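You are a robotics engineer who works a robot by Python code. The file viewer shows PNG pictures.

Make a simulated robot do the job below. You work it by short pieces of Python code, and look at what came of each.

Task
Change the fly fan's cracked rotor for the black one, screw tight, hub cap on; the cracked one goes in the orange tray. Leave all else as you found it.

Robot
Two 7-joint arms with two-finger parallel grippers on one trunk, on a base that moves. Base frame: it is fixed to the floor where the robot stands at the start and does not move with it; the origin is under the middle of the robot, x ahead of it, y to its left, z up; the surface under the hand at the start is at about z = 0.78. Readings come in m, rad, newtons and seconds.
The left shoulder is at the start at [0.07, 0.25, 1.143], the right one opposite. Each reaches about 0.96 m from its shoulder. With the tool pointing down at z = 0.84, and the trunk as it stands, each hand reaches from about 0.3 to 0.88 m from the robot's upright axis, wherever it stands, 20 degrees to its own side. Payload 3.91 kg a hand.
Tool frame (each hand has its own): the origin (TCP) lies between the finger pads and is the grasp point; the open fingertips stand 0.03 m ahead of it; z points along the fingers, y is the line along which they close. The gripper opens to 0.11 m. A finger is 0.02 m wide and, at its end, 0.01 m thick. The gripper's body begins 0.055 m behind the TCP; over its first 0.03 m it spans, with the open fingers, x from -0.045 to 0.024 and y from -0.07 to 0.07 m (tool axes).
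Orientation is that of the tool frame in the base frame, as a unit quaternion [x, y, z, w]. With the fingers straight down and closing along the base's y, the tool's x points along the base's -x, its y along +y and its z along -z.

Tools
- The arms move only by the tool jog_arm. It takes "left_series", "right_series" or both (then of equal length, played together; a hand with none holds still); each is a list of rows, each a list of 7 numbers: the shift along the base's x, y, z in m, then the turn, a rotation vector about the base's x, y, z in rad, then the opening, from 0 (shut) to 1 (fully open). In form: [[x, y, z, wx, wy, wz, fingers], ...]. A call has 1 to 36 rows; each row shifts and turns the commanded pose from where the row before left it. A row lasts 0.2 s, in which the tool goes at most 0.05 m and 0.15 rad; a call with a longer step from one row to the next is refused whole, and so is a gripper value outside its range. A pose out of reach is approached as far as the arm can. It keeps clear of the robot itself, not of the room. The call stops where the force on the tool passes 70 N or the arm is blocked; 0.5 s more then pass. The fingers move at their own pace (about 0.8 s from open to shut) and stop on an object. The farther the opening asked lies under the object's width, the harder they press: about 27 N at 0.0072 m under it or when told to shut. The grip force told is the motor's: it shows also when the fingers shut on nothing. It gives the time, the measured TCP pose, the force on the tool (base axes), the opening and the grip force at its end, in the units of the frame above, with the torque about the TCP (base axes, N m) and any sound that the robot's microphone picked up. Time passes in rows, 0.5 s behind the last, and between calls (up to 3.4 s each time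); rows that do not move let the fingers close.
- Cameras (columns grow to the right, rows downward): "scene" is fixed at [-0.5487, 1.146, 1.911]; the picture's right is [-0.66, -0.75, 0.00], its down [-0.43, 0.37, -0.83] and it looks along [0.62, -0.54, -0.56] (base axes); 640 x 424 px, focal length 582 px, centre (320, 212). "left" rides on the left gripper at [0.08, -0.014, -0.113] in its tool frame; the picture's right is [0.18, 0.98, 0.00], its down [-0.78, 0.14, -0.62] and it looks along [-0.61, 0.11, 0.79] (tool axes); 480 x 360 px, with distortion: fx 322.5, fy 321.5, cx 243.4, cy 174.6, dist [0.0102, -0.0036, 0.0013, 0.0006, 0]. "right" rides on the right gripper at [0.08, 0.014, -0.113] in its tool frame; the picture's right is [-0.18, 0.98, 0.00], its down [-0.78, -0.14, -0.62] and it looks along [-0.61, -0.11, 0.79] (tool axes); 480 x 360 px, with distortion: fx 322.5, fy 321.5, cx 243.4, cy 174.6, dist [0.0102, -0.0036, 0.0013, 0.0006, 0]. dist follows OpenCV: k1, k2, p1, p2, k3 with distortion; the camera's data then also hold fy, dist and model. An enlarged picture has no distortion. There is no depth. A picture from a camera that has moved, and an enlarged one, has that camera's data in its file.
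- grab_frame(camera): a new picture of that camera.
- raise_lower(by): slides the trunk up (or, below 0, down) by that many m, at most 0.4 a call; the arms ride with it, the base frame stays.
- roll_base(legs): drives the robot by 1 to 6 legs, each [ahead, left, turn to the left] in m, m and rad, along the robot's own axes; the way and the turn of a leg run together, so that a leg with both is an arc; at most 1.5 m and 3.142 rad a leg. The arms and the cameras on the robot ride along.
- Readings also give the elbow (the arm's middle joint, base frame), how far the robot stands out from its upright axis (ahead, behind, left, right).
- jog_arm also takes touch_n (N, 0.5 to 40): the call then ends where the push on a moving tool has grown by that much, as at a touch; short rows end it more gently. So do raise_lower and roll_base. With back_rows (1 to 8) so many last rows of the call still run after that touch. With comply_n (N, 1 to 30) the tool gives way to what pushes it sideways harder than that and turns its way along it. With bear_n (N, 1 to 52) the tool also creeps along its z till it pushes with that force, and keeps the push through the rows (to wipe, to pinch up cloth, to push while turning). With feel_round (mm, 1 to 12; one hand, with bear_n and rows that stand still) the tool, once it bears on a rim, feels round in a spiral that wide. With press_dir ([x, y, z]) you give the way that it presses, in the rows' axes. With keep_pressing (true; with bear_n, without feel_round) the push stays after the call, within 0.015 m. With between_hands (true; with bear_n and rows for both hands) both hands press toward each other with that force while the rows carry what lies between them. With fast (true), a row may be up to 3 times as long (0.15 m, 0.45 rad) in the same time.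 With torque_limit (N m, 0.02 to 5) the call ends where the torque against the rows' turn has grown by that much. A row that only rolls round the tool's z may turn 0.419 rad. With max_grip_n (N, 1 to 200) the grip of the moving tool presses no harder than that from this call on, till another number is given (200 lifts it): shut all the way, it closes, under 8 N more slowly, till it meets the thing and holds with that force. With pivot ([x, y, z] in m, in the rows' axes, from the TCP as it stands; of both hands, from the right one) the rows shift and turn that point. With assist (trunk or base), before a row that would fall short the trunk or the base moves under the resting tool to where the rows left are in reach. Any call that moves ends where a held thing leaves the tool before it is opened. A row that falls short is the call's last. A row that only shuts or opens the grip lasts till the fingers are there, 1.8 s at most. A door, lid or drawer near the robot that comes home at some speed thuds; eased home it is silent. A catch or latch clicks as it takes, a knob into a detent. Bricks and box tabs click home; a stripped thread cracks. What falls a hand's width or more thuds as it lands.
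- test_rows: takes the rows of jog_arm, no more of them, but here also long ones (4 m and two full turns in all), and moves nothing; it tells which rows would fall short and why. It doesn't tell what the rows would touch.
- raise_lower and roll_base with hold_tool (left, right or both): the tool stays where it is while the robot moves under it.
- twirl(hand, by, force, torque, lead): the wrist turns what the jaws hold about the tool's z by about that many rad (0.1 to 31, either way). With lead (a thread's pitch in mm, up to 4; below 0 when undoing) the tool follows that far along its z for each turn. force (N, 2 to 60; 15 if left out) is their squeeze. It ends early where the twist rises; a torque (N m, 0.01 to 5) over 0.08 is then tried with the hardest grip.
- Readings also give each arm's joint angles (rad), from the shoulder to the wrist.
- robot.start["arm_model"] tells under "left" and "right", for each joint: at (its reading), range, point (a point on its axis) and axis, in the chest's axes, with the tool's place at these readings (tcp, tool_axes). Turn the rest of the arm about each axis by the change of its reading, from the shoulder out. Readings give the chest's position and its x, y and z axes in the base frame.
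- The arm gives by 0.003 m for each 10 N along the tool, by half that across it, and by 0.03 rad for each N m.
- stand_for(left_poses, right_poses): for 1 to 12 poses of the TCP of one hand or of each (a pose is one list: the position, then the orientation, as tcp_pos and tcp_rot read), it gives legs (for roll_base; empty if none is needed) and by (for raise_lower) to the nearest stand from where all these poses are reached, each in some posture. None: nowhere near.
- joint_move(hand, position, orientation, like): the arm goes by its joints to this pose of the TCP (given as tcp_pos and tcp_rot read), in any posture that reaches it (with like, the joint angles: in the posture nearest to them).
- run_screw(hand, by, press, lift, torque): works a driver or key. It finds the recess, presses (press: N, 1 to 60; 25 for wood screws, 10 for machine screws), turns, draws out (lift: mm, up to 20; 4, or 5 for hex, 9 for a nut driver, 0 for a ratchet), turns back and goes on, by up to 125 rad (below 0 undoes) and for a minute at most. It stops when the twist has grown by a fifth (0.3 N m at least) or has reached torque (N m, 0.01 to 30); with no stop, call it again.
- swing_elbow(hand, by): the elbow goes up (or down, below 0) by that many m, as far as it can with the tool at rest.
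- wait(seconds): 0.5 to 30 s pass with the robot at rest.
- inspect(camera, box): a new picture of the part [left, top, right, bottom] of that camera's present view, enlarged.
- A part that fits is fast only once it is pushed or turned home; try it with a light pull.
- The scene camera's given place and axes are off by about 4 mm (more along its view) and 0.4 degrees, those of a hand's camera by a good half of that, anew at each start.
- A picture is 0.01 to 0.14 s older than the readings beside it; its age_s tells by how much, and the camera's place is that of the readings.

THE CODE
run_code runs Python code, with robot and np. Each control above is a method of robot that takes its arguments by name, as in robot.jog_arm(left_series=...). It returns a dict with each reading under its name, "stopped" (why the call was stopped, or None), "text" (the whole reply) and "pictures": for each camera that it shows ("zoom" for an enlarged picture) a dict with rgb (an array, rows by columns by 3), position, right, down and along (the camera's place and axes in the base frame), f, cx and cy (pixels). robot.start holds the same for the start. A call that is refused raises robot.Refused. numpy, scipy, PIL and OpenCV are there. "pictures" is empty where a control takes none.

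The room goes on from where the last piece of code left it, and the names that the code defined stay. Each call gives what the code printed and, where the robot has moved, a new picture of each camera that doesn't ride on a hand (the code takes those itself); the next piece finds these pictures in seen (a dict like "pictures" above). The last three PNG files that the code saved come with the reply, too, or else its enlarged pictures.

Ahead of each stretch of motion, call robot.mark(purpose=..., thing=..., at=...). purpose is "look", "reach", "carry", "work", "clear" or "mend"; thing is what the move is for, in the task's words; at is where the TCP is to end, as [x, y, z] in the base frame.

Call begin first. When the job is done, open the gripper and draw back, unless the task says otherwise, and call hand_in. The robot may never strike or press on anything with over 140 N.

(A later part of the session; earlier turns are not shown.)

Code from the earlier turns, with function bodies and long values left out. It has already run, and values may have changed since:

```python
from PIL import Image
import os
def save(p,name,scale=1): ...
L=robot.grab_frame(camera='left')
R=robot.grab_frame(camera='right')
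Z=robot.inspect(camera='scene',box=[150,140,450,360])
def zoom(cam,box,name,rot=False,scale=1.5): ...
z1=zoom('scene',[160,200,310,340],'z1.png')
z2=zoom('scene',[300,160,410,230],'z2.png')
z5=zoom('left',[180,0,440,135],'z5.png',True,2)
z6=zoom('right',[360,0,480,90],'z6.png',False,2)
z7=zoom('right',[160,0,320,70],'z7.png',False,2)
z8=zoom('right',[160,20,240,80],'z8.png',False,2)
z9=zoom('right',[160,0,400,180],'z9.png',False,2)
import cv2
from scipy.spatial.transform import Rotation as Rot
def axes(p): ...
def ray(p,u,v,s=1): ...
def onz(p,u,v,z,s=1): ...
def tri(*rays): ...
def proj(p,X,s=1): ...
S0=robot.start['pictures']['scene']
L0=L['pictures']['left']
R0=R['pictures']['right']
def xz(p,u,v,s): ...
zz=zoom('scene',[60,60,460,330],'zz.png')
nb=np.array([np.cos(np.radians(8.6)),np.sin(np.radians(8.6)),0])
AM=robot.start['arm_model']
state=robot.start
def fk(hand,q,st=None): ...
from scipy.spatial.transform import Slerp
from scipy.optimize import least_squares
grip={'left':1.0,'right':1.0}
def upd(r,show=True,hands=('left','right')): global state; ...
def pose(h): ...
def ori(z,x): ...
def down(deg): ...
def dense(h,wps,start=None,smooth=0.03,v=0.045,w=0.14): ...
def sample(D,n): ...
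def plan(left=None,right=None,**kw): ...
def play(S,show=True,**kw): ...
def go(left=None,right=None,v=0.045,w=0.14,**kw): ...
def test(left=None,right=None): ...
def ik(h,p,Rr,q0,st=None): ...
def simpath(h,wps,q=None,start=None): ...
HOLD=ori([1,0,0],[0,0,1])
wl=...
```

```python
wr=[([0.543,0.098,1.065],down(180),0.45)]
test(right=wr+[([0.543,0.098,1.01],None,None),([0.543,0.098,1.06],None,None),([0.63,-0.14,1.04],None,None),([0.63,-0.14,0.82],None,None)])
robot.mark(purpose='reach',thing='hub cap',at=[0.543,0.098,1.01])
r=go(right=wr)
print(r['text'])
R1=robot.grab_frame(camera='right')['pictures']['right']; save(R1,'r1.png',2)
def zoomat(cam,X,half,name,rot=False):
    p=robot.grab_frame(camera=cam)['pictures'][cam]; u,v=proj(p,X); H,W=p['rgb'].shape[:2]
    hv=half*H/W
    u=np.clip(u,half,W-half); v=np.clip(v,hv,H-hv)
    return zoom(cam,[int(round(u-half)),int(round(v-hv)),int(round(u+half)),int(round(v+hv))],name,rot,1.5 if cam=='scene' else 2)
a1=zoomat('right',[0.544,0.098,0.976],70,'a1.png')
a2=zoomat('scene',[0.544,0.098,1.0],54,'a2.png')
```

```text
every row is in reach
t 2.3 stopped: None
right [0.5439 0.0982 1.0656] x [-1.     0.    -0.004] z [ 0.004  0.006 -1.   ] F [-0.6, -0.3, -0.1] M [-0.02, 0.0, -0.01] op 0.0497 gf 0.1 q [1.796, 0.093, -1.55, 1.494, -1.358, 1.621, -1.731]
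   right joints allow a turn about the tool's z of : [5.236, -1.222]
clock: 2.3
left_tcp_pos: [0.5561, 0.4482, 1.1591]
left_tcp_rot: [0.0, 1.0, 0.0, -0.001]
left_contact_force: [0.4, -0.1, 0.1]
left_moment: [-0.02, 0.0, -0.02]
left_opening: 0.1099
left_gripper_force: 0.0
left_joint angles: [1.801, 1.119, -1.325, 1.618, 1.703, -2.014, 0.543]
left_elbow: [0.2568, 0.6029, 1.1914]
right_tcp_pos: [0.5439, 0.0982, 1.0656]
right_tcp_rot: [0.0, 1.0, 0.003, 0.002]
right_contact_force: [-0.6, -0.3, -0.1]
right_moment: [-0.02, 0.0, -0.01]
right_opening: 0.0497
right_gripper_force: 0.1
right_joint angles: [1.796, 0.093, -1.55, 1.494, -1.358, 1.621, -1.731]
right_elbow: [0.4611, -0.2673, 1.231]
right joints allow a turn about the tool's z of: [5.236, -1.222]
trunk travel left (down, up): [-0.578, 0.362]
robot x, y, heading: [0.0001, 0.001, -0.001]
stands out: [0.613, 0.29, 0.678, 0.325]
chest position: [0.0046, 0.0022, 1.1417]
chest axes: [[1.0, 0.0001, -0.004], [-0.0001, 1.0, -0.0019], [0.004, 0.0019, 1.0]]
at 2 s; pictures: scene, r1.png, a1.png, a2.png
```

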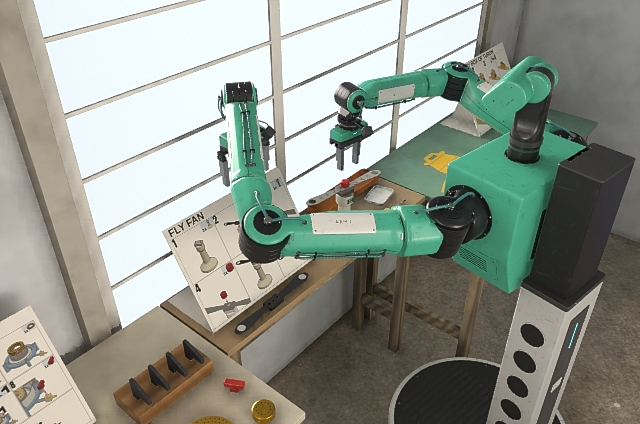

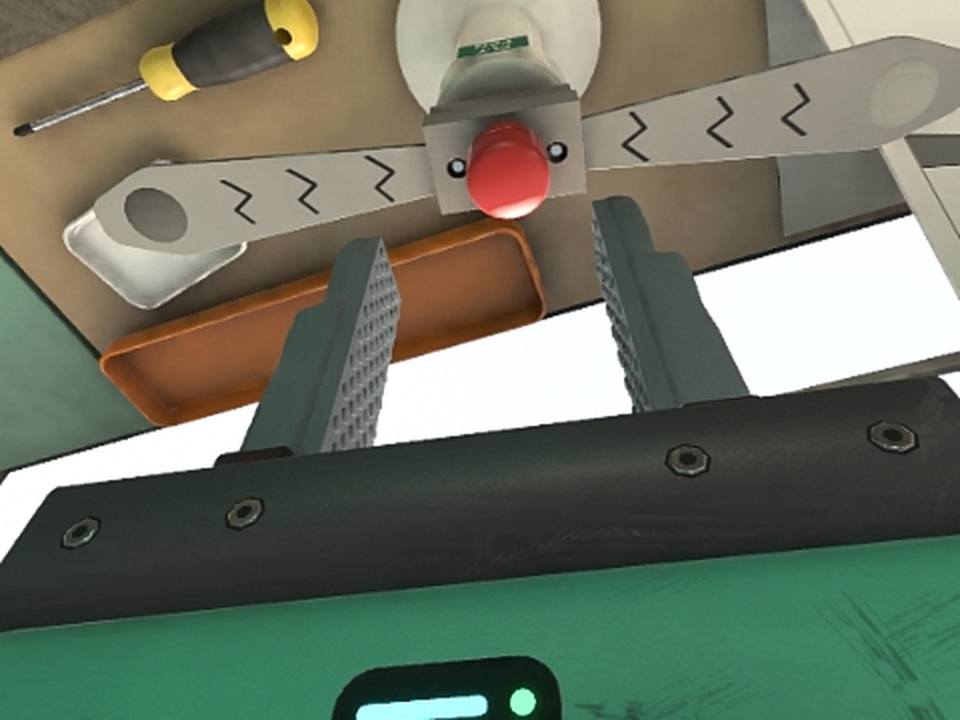

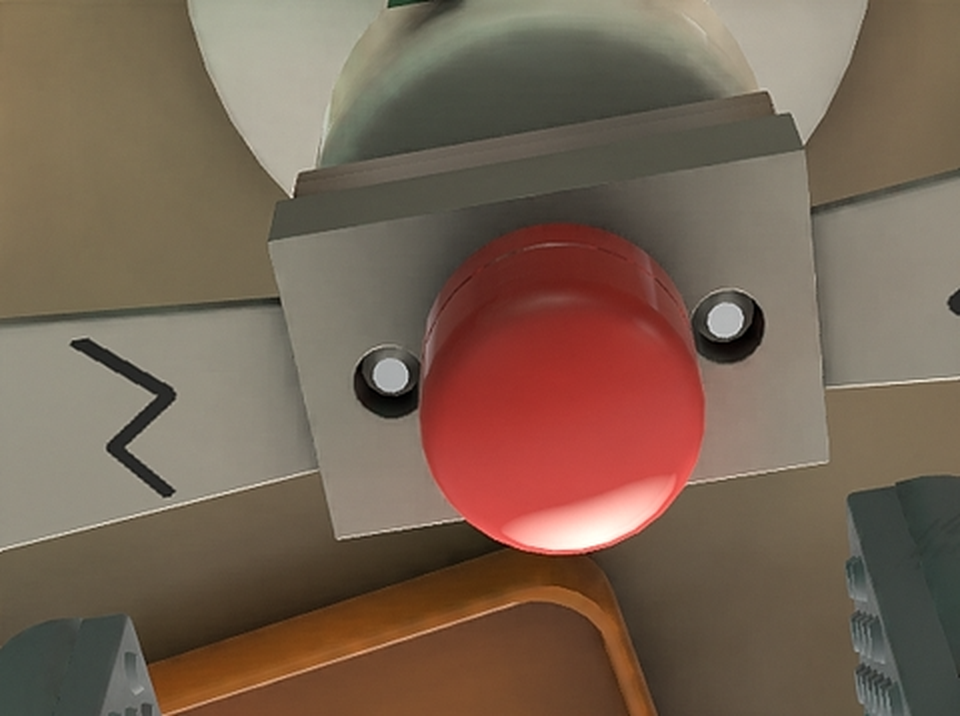

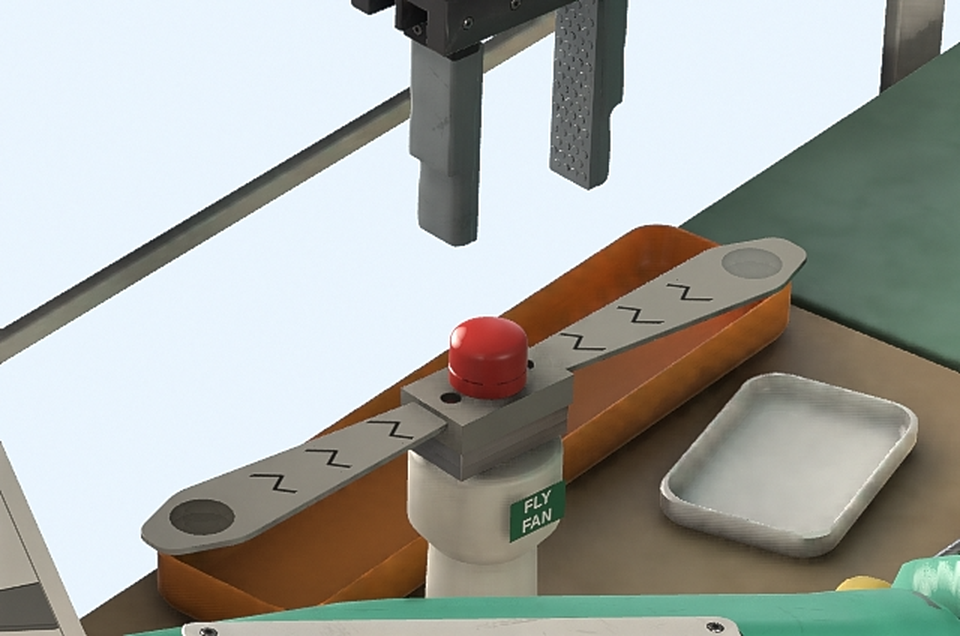

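```python
st1=state
for n,a,b in [('nr',(281,307),(269,241)),('nl',(715,236),(805,150)),('fl',(663,490),(829,462)),('fr',(255,554),(336,540)),('hR',(339,422),(389,381))]:
    print(n,tri(ray(z6,*a,2),ray(a1,*b,2)),onz(a1,*b,0.976,2))
print('hL',onz(a1,728,325,0.976,2))
print('disc',tri(ray(z7,798,491,2),ray(R1,156,215,2)))
print('drv hole',tri(ray(z7,793,142,2),ray(R1,284,37,2)))
print('drv tip',tri(ray(z7,66,372,2),ray(R1,13,132,2)))
p,Rr=pose('right')
def intool(h,X,st=None):
    st=st or state
    return Rot.from_quat(st[h+'_tcp_rot']).inv().apply(np.array(X)-np.array(st[h+'_tcp_pos']))
def fromtool(h,X,st=None):
    st=st or state
    return Rot.from_quat(st[h+'_tcp_rot']).apply(np.array(X))+np.array(st[h+'_tcp_pos'])
def overlay(p,pts,name,s=2,lines=()):
    im=cv2.resize(np.ascontiguousarray(p['rgb']).astype(np.uint8),None,fx=s,fy=s,interpolation=cv2.INTER_CUBIC)
    for X in pts:
        u,v=proj(p,X,s); cv2.drawMarker(im,(int(round(u-.5)),int(round(v-.5))),(255,0,255),cv2.MARKER_CROSS,11,1)
    for Lx in lines:
        uv=np.array([proj(p,X,s)-.5 for X in Lx]); cv2.polylines(im,[np.round(uv*16).astype(np.int32)],False,(255,0,255),1,cv2.LINE_AA,4)
    Image.fromarray(im).save(name)
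def fingerlines(h,st=None):
    st=st or state; o=st[h+'_opening']/2
    return [[fromtool(h,[x,s*o,z],st) for x,z in [(0.01,-0.03),(0.01,0.03),(-0.01,0.03),(-0.01,-0.03)]] for s in (1,-1)]
f1=zoom('right',[160,80,340,215],'tmp.png'); os.remove('tmp.png')
overlay(f1,[],'f1.png',2,fingerlines('right'))
overlay(a2,[[0.544,0.098,0.976]],'f2.png',2,fingerlines('right'))
d1=zoom('right',[0,0,170,127],'d1.png',False,2)
```

```text
nr (array([0.5338, 0.0786, 0.9627]), [0.0002, 0.0002]) [0.5293 0.0807 0.976 ]
nl (array([0.5348, 0.1312, 0.9621]), [0.0003, 0.0003]) [0.5299 0.13   0.976 ]
fl (array([0.5669, 0.1309, 0.9623]), [0.0001, 0.0001]) [0.5602 0.1296 0.976 ]
fr (array([0.5657, 0.0782, 0.9635]), [0.0001, 0.0001]) [0.5597 0.0802 0.976 ]
hR (array([0.5497, 0.0873, 0.9631]), [0.0002, 0.0002]) [0.5444 0.0888 0.976 ]
hL [0.5447 0.1214 0.976 ]
disc (array([ 0.5479, -0.0244,  0.9622]), [0.0001, 0.0001])
drv hole (array([ 0.5246, -0.0053,  0.8085]), [0.0002, 0.0002])
drv tip (array([ 0.5504, -0.1944,  0.7847]), [0.0005, 0.0005])
at 2 s; pictures: f1.png, f2.png, d1.png
```

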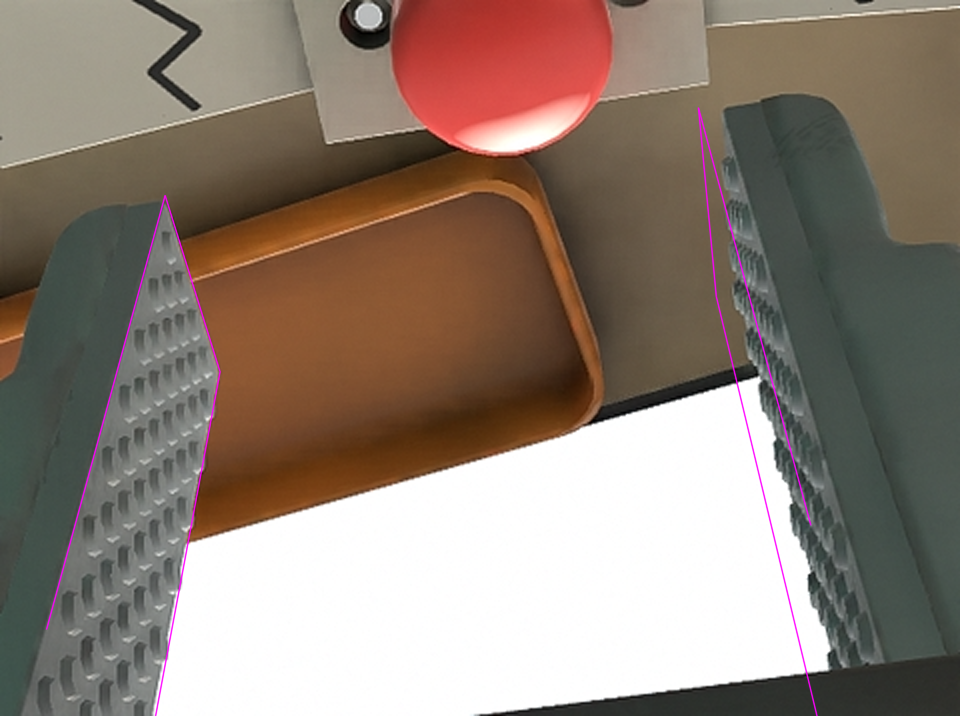

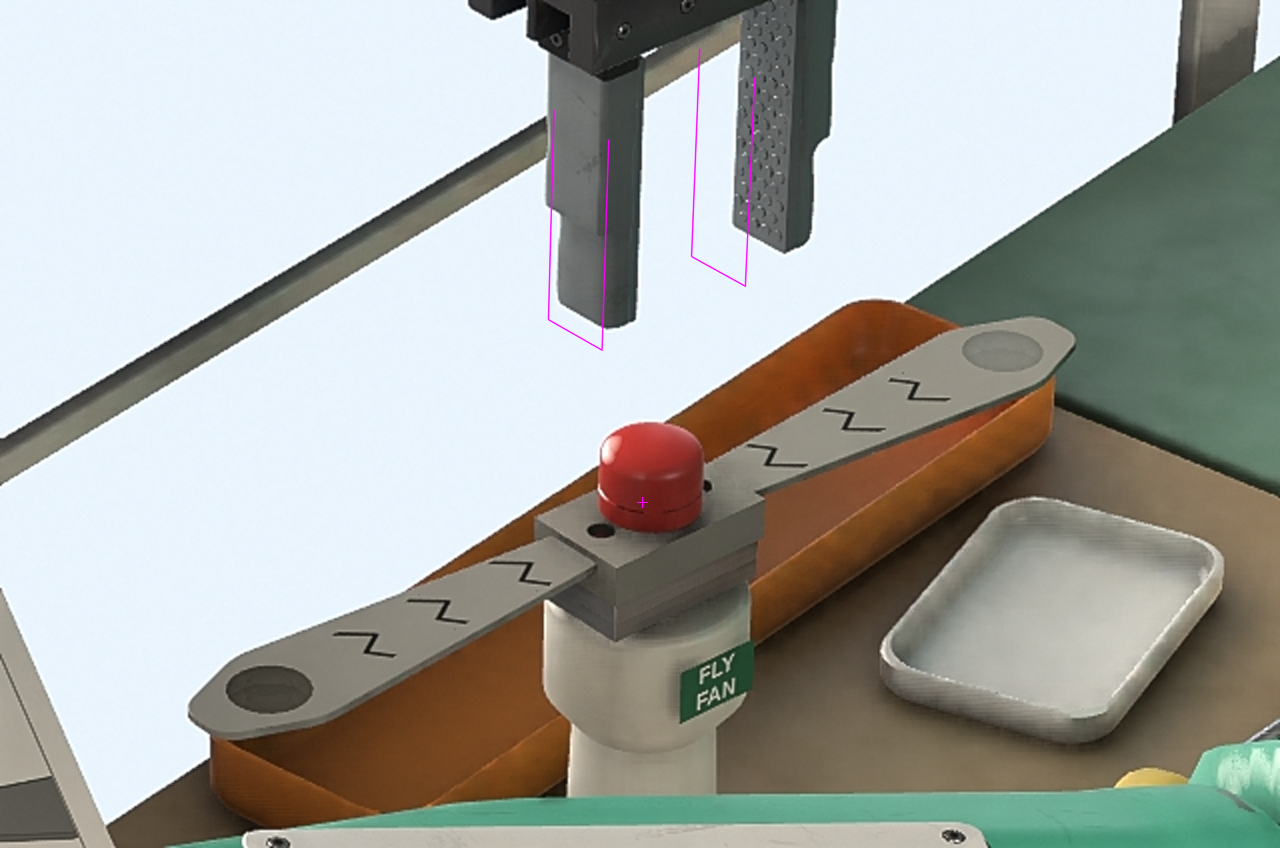

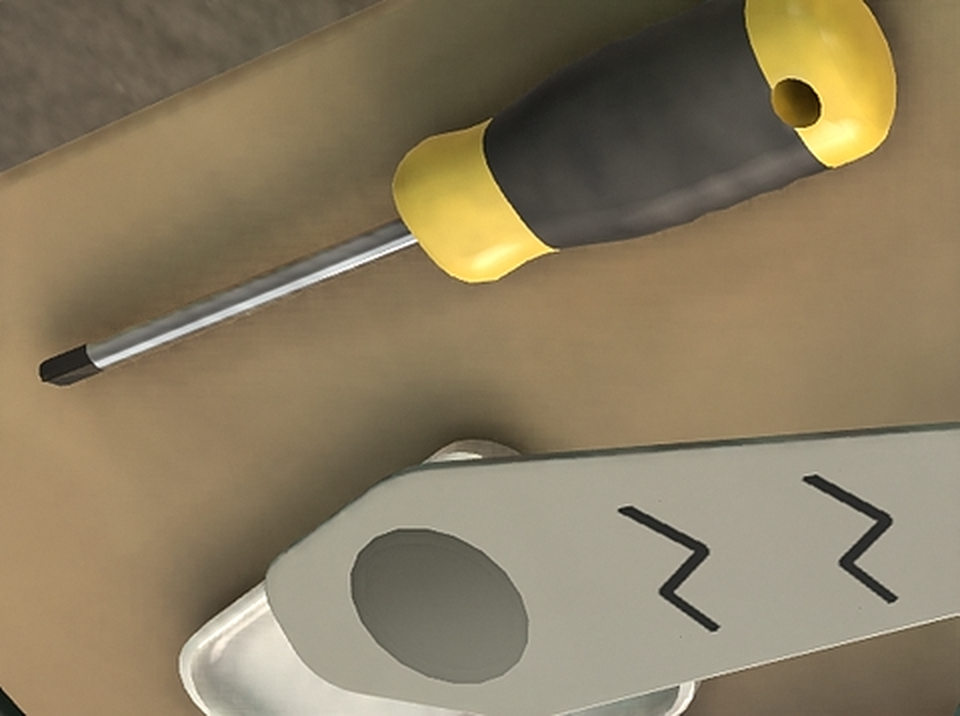

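```python
st0=robot.start
def corr(p,h,st,c):
    # c: translation (tool axes) and rotvec (tool axes)
    Rt=Rot.from_quat(st[h+'_tcp_rot']); q=dict(p)
    q['position']=np.array(p['position'])+Rt.apply(c[:3]); dR=Rot.from_rotvec(Rt.apply(c[3:6]))
    for k in ('right','down','along'): q[k]=dR.apply(np.array(p[k]))
    return q
fobs={'right':[(R0,st0,0.01,-1,(262,256)),(R0,st0,-0.01,-1,(292,318)),(z9,st0,0.01,1,(805,355)),(z9,st0,-0.01,1,(797,507)),(f1,st1,0.01,-1,(166,203)),(f1,st1,-0.01,-1,(219,375)),(f1,st1,0.01,1,(724,109))],'left':[]}
wobs=[]
for n,a,b in [('nr',(281,307),(269,241)),('nl',(715,236),(805,150)),('fl',(663,490),(829,462)),('fr',(255,554),(336,540)),('hR',(339,422),(389,381))]:
    wobs+= [(n,'right',z6,st0,a),(n,'right',a1,st1,b)]
wobs+=[('dh','right',z7,st0,(793,142)),('dh','right',d1,st1,(796,103)),('dt','right',z8,st0,(133,362)),('dt','right',d1,st1,(40,374))]
CAL={'right':np.zeros(6),'left':np.zeros(6)}
def bundle(verbose=True):
    names=sorted({o[0] for o in wobs})
    X0=[tri(*[ray(o[2],*o[4],2) for o in wobs if o[0]==n])[0] for n in names]
    def f(x):
        c={'right':x[:6],'left':x[6:12]}; pad=x[12]; X=x[13:].reshape(-1,3); res=[]
        for h in c:
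            res+=list(c[h][:3]/0.0015)+list(c[h][3:]/0.003)
            for p,st,fx,s,uv in fobs[h]:
                P=fromtool(h,[fx,s*(st[h+'_opening']/2+pad),0.03],st); q=corr(p,h,st,c[h])
                res+=list((proj(q,P,2)-uv)/2/p['f']*0.16/0.0003)
        for n,h,p,st,uv in wobs:
            q=corr(p,h,st,c[h]); P=X[names.index(n)]; dd=np.linalg.norm(P-q['position'])
            res+=list((proj(q,P,2)-uv)/2/p['f']*dd/(0.0002+0.0008*dd))
        return np.array(res)
    s=least_squares(f,np.concatenate([np.zeros(12),[0.001],np.ravel(X0)]),x_scale=0.001)
    CAL['right']=s.x[:6]; CAL['left']=s.x[6:12]
    W=dict(zip(names,s.x[13:].reshape(-1,3)))
    if verbose: print(CAL,'pad',s.x[12],'rms',np.sqrt(np.mean(s.fun**2)),'max',abs(s.fun).max()); [print(k,v) for k,v in W.items()]
    return W
W=bundle(); print(np.mean([W[k] for k in ('nr','nl','fl','fr')],0))
def C(p,h,st=None): return corr(p,h,st or state,CAL[h])
lf1=zoom('left',[70,75,170,150],'lf1.png',False,2); lf2=zoom('left',[310,115,410,190],'lf2.png',False,2)
```

```text
{'right': array([-0.0005, -0.0012,  0.0018, -0.0004,  0.0009, -0.002 ]), 'left': array([ 0.,  0.,  0.,  0.,  0., -0.])} pad 0.0009888662560743153 rms 0.5322420130045444 max 1.7380769714089173
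dh [ 0.5243 -0.0062  0.8081]
dt [ 0.5513 -0.1956  0.7822]
fl [0.5667 0.13   0.961 ]
fr [0.5657 0.0774 0.9619]
hR [0.5497 0.0865 0.9616]
nl [0.5347 0.1303 0.9605]
nr [0.5338 0.0778 0.9611]
[0.5502 0.1039 0.9611]
at 2 s; pictures: lf1.png, lf2.png
```

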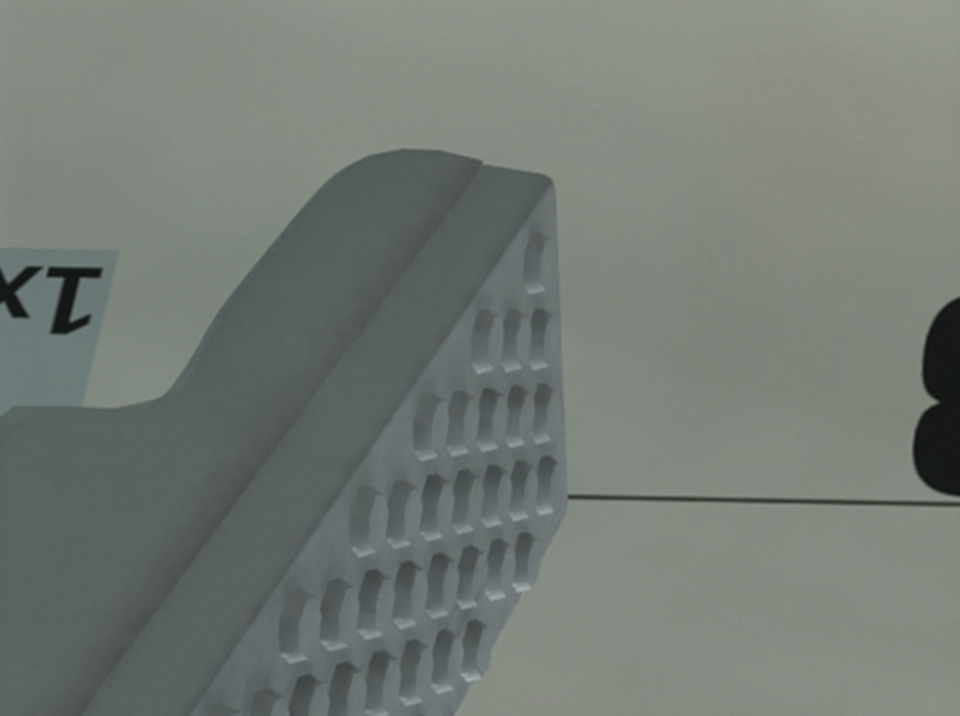

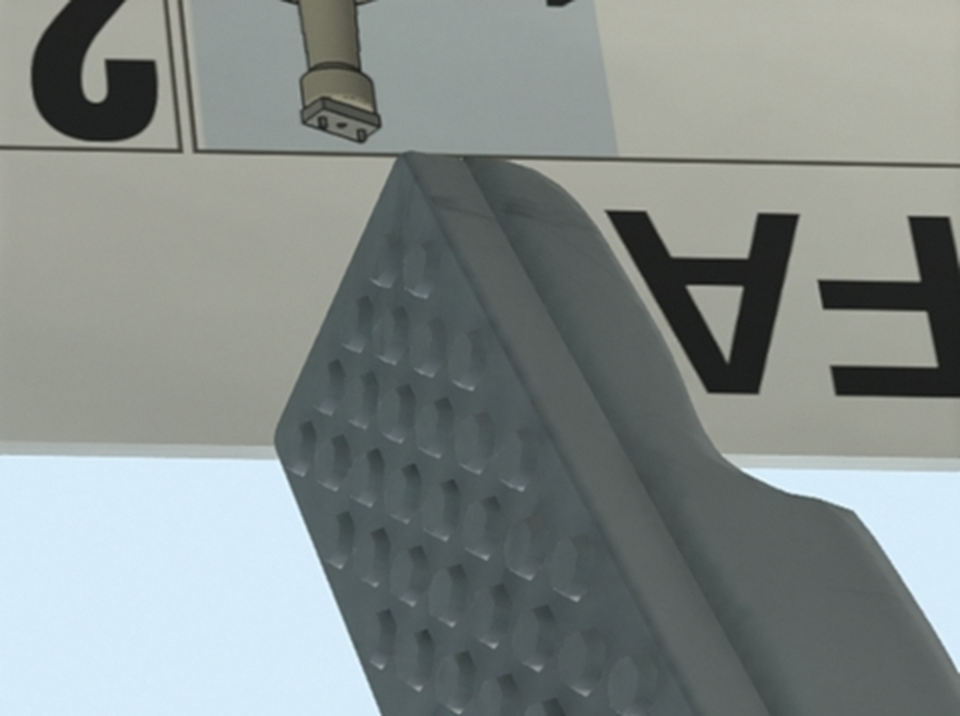

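```python
fobs['left']=[(lf1,st1,0.01,-1,(555,177)),(lf1,st1,-0.01,-1,(568,515)),(lf2,st1,0.01,1,(404,150)),(lf2,st1,-0.01,1,(272,438))]
W=bundle(False); print(CAL)
r=go(right=[([0.5502,0.1039,1.025],down(180),0.36),([0.5502,0.1039,0.996],None,0.36)],v=0.025)
st2=state
b1=zoomat('right',[0.55,0.104,0.965],80,'b1.png')
b2=zoomat('scene',[0.55,0.104,0.98],54,'b2.png')
```

```text
{'right': array([-0.0005, -0.0012,  0.0019, -0.0004,  0.0009, -0.002 ]), 'left': array([ 0.0014,  0.0005, -0.0011, -0.0001, -0.    , -0.0009])}
t 3.5 stopped: None
right [0.5479 0.1038 0.9969] x [-1.     0.     0.004] z [-0.004 -0.006 -1.   ] F [0.1, -0.1, -0.8] M [0.0, -0.01, 0.0] op 0.041 gf 0.0 q [1.705, 0.075, -1.616, 1.496, -1.433, 1.55, -1.726]
   right joints allow a turn about the tool's z of : [5.236, -1.222]
at 4 s; pictures: scene, b1.png, b2.png
```

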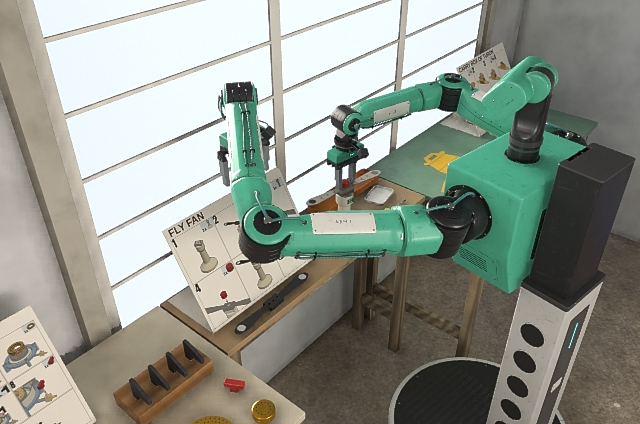

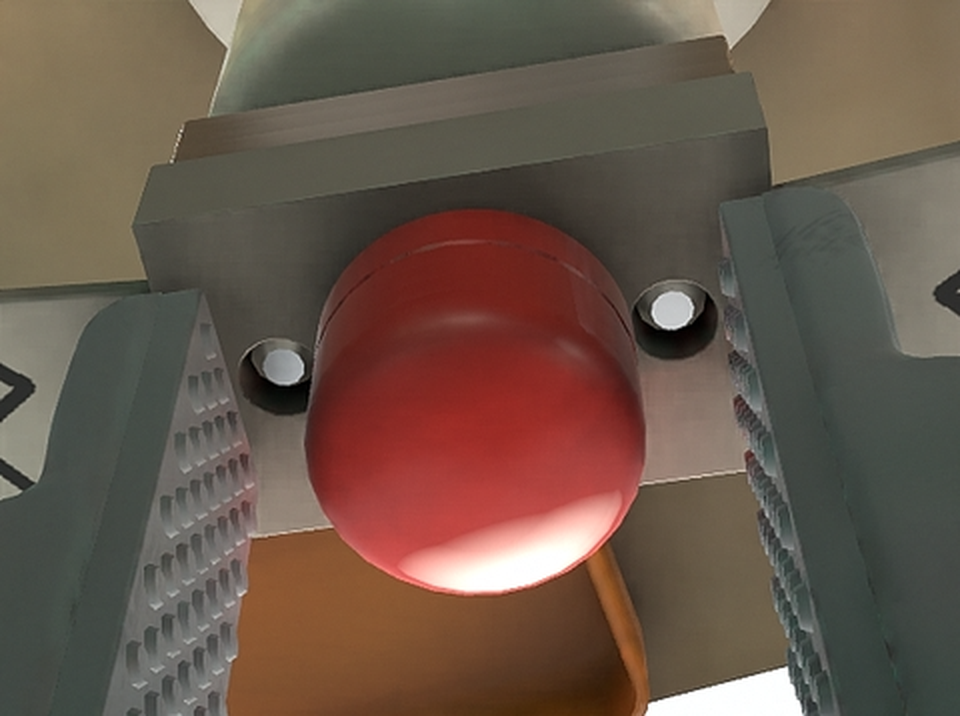

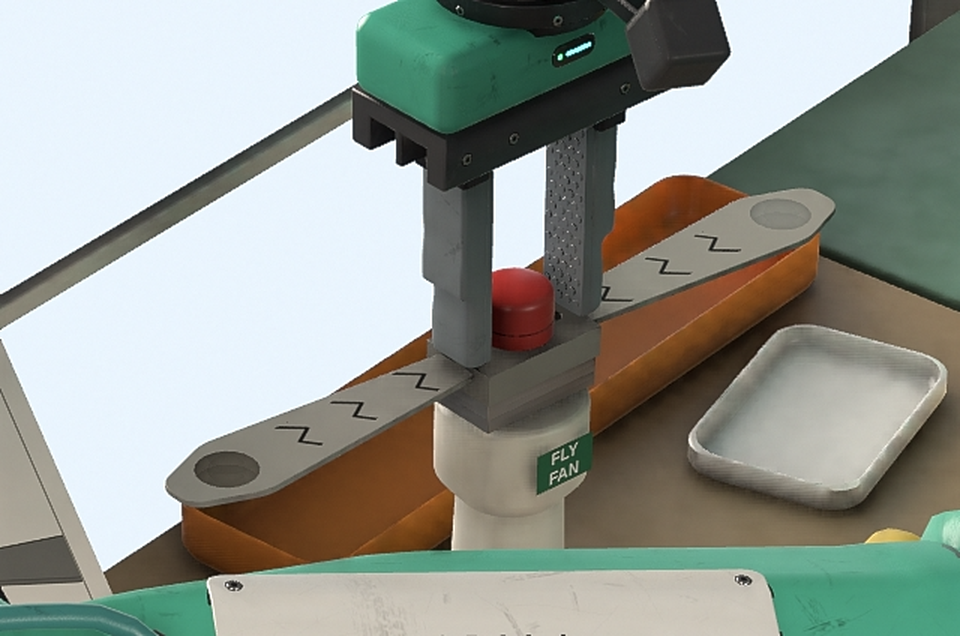

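```python
wobs+=[('nr','right',b1,st2,(133,226)),('nl','right',b1,st2,(767,127)),('hL','right',b1,st2,(675,319)),('hL','right',a1,st1,(728,325))]
fobs['right']+=[(b1,st2,0.01,-1,(201,289)),(b1,st2,0.01,1,(720,203)),(b1,st2,-0.01,-1,(259,486))]
W=bundle(); hub=np.mean([W[k] for k in ('nr','nl','fl','fr')],0); print(hub,(W['hL']+W['hR'])/2,intool('right',hub))
def circle(c,r,n=48): return [np.array(c)+r*np.array([np.cos(a),np.sin(a),0]) for a in np.linspace(0,2*np.pi,n+1)]
c=(W['hL']+W['hR'])/2
overlay(C(b1,'right',st2),[c,W['nr']-[0,0,0.012],W['nl']-[0,0,0.012],W['nr']-[0,0,0.024],W['nl']-[0,0,0.024]],'o1.png',2,[circle(c,0.013),circle(c+[0,0,0.016],0.013)])
for n,u,v in [('a',85,362),('b',280,240),('c',365,375),('d',175,488),('m',224,366)]:
    print('dish',n,onz(C(z9,'right',st0),u,v,0.792,2))
print('dish d',tri(ray(C(z9,'right',st0),180,490,2),ray(C(R1,'right',st1),151,309,2)))
print('dish a',tri(ray(C(z9,'right',st0),80,372,2),ray(C(R1,'right',st1),63,236,2)))
print('tray nr',tri(ray(C(z9,'right',st0),89,585,2),ray(C(R1,'right',st1),100,361,2)))
print('tray fr',tri(ray(C(z9,'right',st0),160,695,2),ray(C(R1,'right',st1),160,426,2)))
```

```text
{'right': array([-0.0005, -0.0007,  0.0019,  0.0021,  0.0004, -0.0014]), 'left': array([ 0.0013,  0.0005, -0.0011, -0.0001, -0.    , -0.0009])} pad 0.0009394168327730389 rms 0.6182003428691631 max 1.7237784782916894
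dh [ 0.5246 -0.007   0.8074]
dt [ 0.5514 -0.1965  0.7825]
fl [0.5674 0.1299 0.9597]
fr [0.5662 0.0771 0.961 ]
hL [0.549  0.1205 0.9641]
hR [0.5502 0.0862 0.9606]
nl [0.535  0.1299 0.9599]
nr [0.5338 0.0771 0.9615]
[0.5506 0.1035 0.9605] [0.5496 0.1034 0.9623] [-0.0029 -0.0001  0.0364]
dish a [ 0.6158 -0.1991  0.792 ]
dish b [ 0.5803 -0.1081  0.792 ]
dish c [ 0.6421 -0.0843  0.792 ]
dish d [ 0.6803 -0.1769  0.792 ]
dish m [ 0.6278 -0.142   0.792 ]
dish d (array([ 0.686 , -0.1767,  0.7848]), [0.0005, 0.0005])
dish a (array([ 0.6205, -0.2038,  0.7873]), [0.001, 0.001])
tray nr (array([ 0.7176, -0.2277,  0.7987]), [0.0015, 0.0015])
tray fr (array([ 0.7819, -0.2096,  0.8065]), [0.0007, 0.0007])
at 4 s; pictures: o1.png
```

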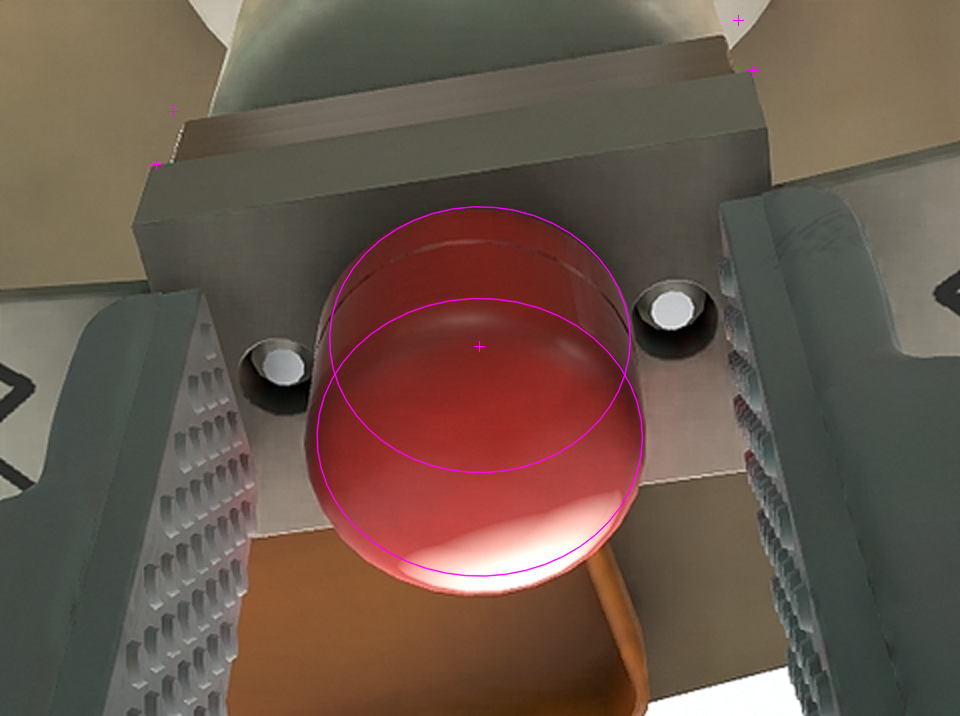

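```python
cmd={'left':(np.array(st0['left_tcp_pos']),Rot.from_quat(st0['left_tcp_rot'])),
     'right':(np.array([0.543,0.098,1.065])+np.array([0.5502,0.1039,0.996])-np.array(st1['right_tcp_pos']), down(180)*Rot.from_quat(st1['right_tcp_rot']).inv()*down(180))}
def meas(h): return np.array(state[h+'_tcp_pos'],float),Rot.from_quat(state[h+'_tcp_rot'])
def pose(h): return cmd[h]
def sync(h): cmd[h]=meas(h)
def play(S,show=True,**kw):
    n=len(next(iter(S.values()))); k=int(np.ceil(n/36)); m=int(np.ceil(n/k))
    for i in range(0,n,m):
        r=robot.jog_arm(**{a:b[i:i+m] for a,b in S.items()},**kw); upd(r,False)
        for a,b in S.items():
            h=a.split('_')[0]; grip[h]=b[i:i+m][-1][6]; p,Rr=cmd[h]
            for row in b[i:i+m]: p=p+np.array(row[:3]); Rr=Rot.from_rotvec(row[3:6])*Rr
            cmd[h]=(p,Rr)
            if r['stopped'] or any(q in kw for q in ('bear_n','comply_n','pivot')): sync(h)
        if r['stopped']: break
    return upd(r,show,[a.split('_')[0] for a in S])
def row(d=(0,0,0),w=(0,0,0),g=0): return [*map(float,d),*map(float,w),float(g)]
S=plan(right=[([0.5510,0.1036,0.9945],down(180),0.3)])
S['right_series']+=[row(g=0.0)]
r=play(S)
capgrip=state
robot.mark(purpose='work',thing='hub cap',at=[0.5505,0.1036,1.002])
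r=play({'right_series':[row([0,0,0.0015])]*4})
b3=zoomat('scene',[0.55,0.104,0.98],54,'b3.png')
b4=zoomat('right',[0.55,0.104,0.965],80,'b4.png')
```

```text
t 4.2 stopped: None
right [0.5487 0.1033 0.9959] x [-1.     0.     0.002] z [-0.002 -0.002 -1.   ] F [-2.3, 1.8, 2.5] M [-0.03, 0.06, 0.0] op 0.026 gf 27.5 q [1.705, 0.079, -1.614, 1.496, -1.436, 1.546, -1.728]
   right joints allow a turn about the tool's z of : [5.236, -1.222]
t 6.1 stopped: None
right [0.5496 0.1021 1.0029] x [-1.  0.  0.] z [ 0.  0. -1.] F [0.2, 0.0, -0.4] M [-0.01, -0.04, -0.03] op 0.026 gf 27.0 q [1.712, 0.079, -1.609, 1.492, -1.431, 1.552, -1.731]
   right joints allow a turn about the tool's z of : [5.236, -1.222]
   heard : pop
at 6 s; pictures: scene, b3.png, b4.png
```

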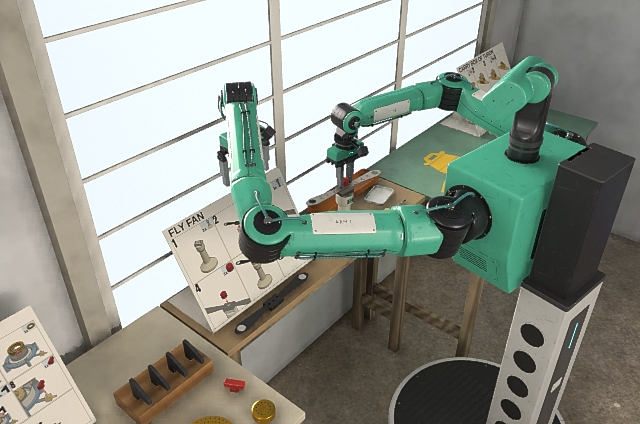

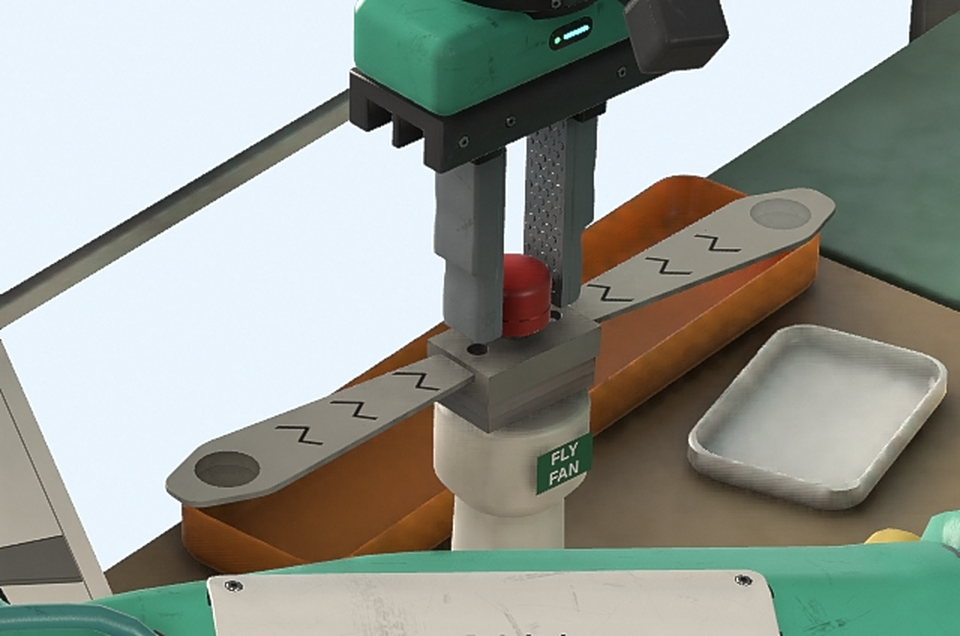

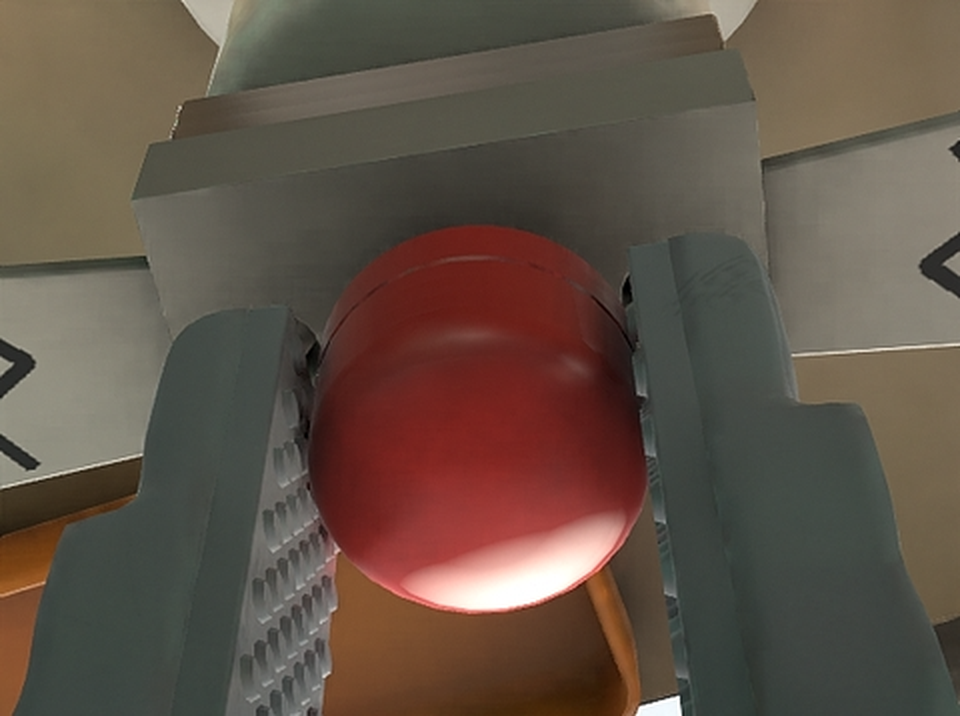

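```python
st_b4=state
robot.mark(purpose='carry',thing='hub cap',at=[0.632,-0.143,0.814])
r=go(right=[([0.551,0.1036,1.02],None,0),([0.56,0.07,1.045],None,0)])
st3=state
c1=zoomat('right',[0.55,0.104,0.962],60,'c1.png')
r=go(right=[([0.62,-0.11,1.03],None,0),([0.632,-0.143,0.96],None,0),([0.632,-0.143,0.835],None,0)])
st4=state
R4=robot.grab_frame(camera='right')['pictures']['right']; save(R4,'r4.png',2)
c2=zoomat('scene',[0.58,0.0,0.9],54,'c2.png')
```

```text
t 7.0 stopped: None
right [0.5569 0.068  1.0431] x [-1.     0.002  0.   ] z [ 0.  0. -1.] F [0.5, 0.7, -0.5] M [0.0, 0.01, -0.02] op 0.026 gf 27.2 q [1.759, 0.157, -1.567, 1.529, -1.388, 1.607, -1.766]
   right joints allow a turn about the tool's z of : [5.411, -1.222]
t 9.4 stopped: None
right [ 0.6329 -0.1466  0.8343] x [-1.     0.002 -0.   ] z [-0.    -0.002 -1.   ] F [-0.9, 0.1, -0.2] M [0.0, 0.04, -0.02] op 0.026 gf 26.8 q [1.475, 0.552, -1.728, 1.545, -1.651, 1.358, -2.133]
   right joints allow a turn about the tool's z of : [5.061, -0.873]
at 9 s; pictures: scene, c1.png, r4.png, c2.png
```

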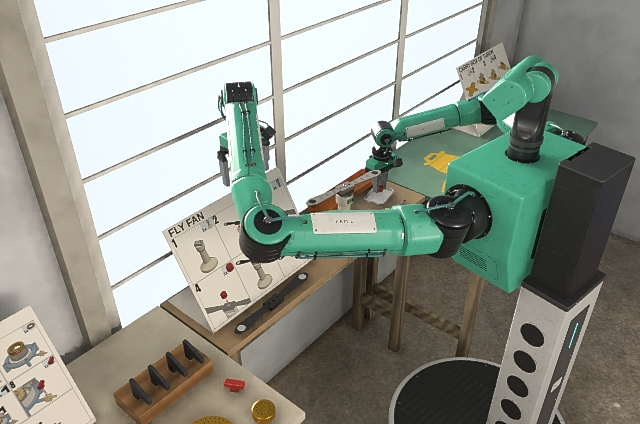

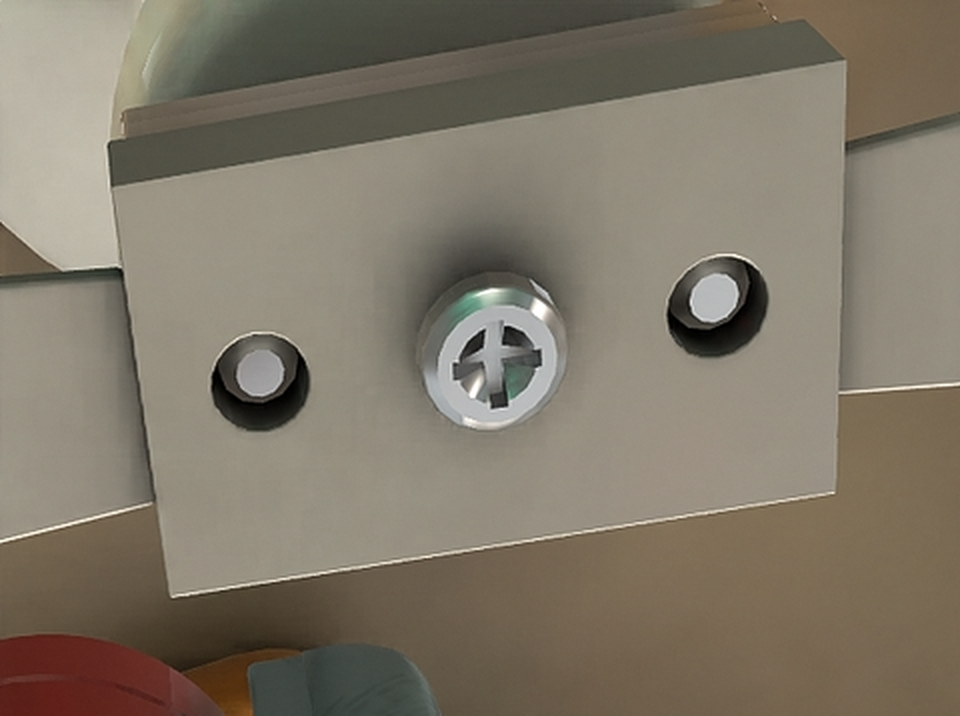

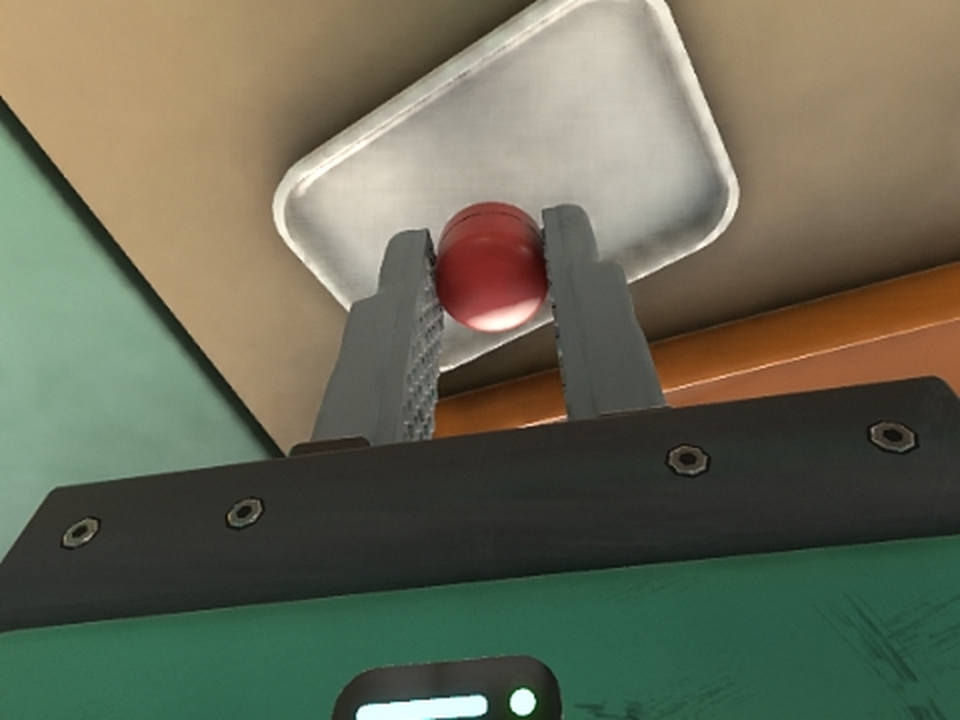

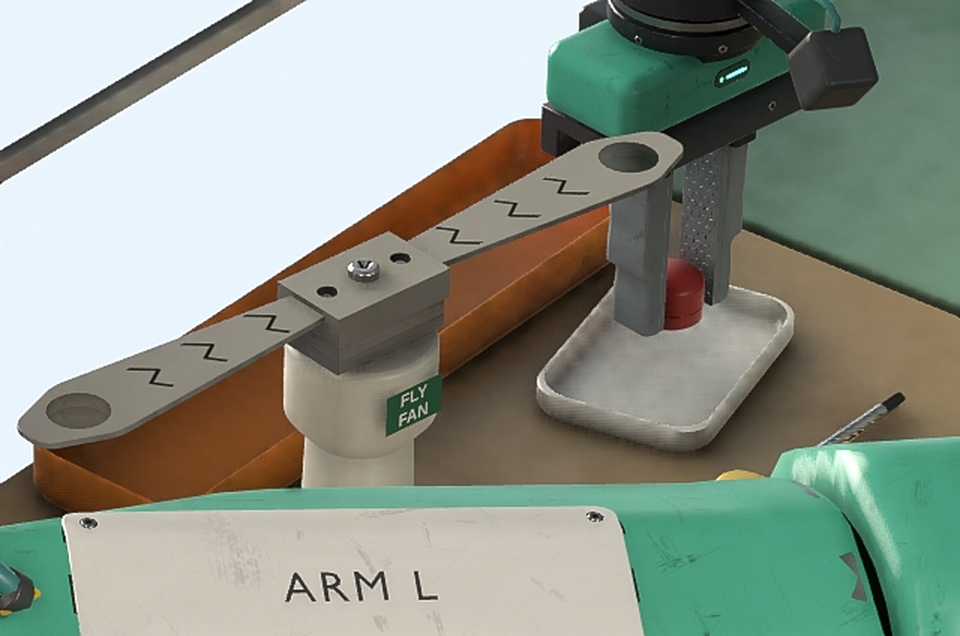

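```python
r=play({'right_series':[row([0,0,-0.005])]*3+[row([0,0,-0.002])]*8},touch_n=2.5)
capdish=state
c3=zoomat('right',fromtool('right',[0,0,0.03]),110,'c3.png')
wobs+=[('nr','right',c1,st3,(111,187)),('nl','right',c1,st3,(846,61)),('fl','right',c1,st3,(835,492)),('fr','right',c1,st3,(171,598)),('hR','right',c1,st3,(261,381)),('hL','right',c1,st3,(718,305))]
W=bundle(); hub=np.mean([W[k] for k in ('nr','nl','fl','fr')],0); print(hub,(W['hL']+W['hR'])/2)
cc=C(c1,'right',st3)
for z in (0.961,0.963,0.965,0.967): print(z,onz(cc,498,364,z,2),np.linalg.norm(onz(cc,418,355,z,2)-onz(cc,568,345,z,2)),np.linalg.norm(onz(cc,211,381,z,2)-onz(cc,310,381,z,2)))
```

```text
t 11.4 stopped: stopped in row 8 (right hand): the force on the tool changed by as much as was asked; the commanded pose now lies on the row's line, as far along as the tool got
right [ 0.6309 -0.1441  0.8167] x [-1.     0.002 -0.   ] z [-0.    -0.002 -1.   ] F [0.1, 0.0, -0.2] M [-0.01, -0.01, 0.0] op 0.026 gf 27.3 q [1.449, 0.543, -1.738, 1.534, -1.672, 1.335, -2.129]
   right joints allow a turn about the tool's z of : [5.236, -0.873]
   stopped in row 8 (right hand) : the force on the tool changed by as much as was asked; the commanded pose now lies on the row's line, as far along as the tool got
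{'right': array([-0.0009, -0.0012,  0.0015, -0.0012,  0.0034, -0.0014]), 'left': array([ 0.0014,  0.0005, -0.0011, -0.0001, -0.    , -0.0009])} pad 0.0009605588745293182 rms 0.7699408753578315 max 1.9007729554377792
dh [ 0.5236 -0.0059  0.8082]
dt [ 0.5504 -0.1954  0.782 ]
fl [0.5661 0.13   0.9612]
fr [0.5651 0.0774 0.9622]
hL [0.5481 0.1205 0.9654]
hR [0.5491 0.0865 0.9618]
nl [0.5337 0.1298 0.9625]
nr [0.5328 0.0775 0.963 ]
[0.5494 0.1037 0.9622] [0.5486 0.1035 0.9636]
0.961 [0.5509 0.1045 0.961 ] 0.011372491694780643 0.0075986791999544875
0.963 [0.5502 0.1042 0.963 ] 0.011255821390382639 0.007520724408772868
0.965 [0.5494 0.104  0.965 ] 0.011139151085984645 0.007442769617591222
0.967 [0.5487 0.1038 0.967 ] 0.011022480781586652 0.007364814826409616
at 11 s; pictures: scene, c3.png
```

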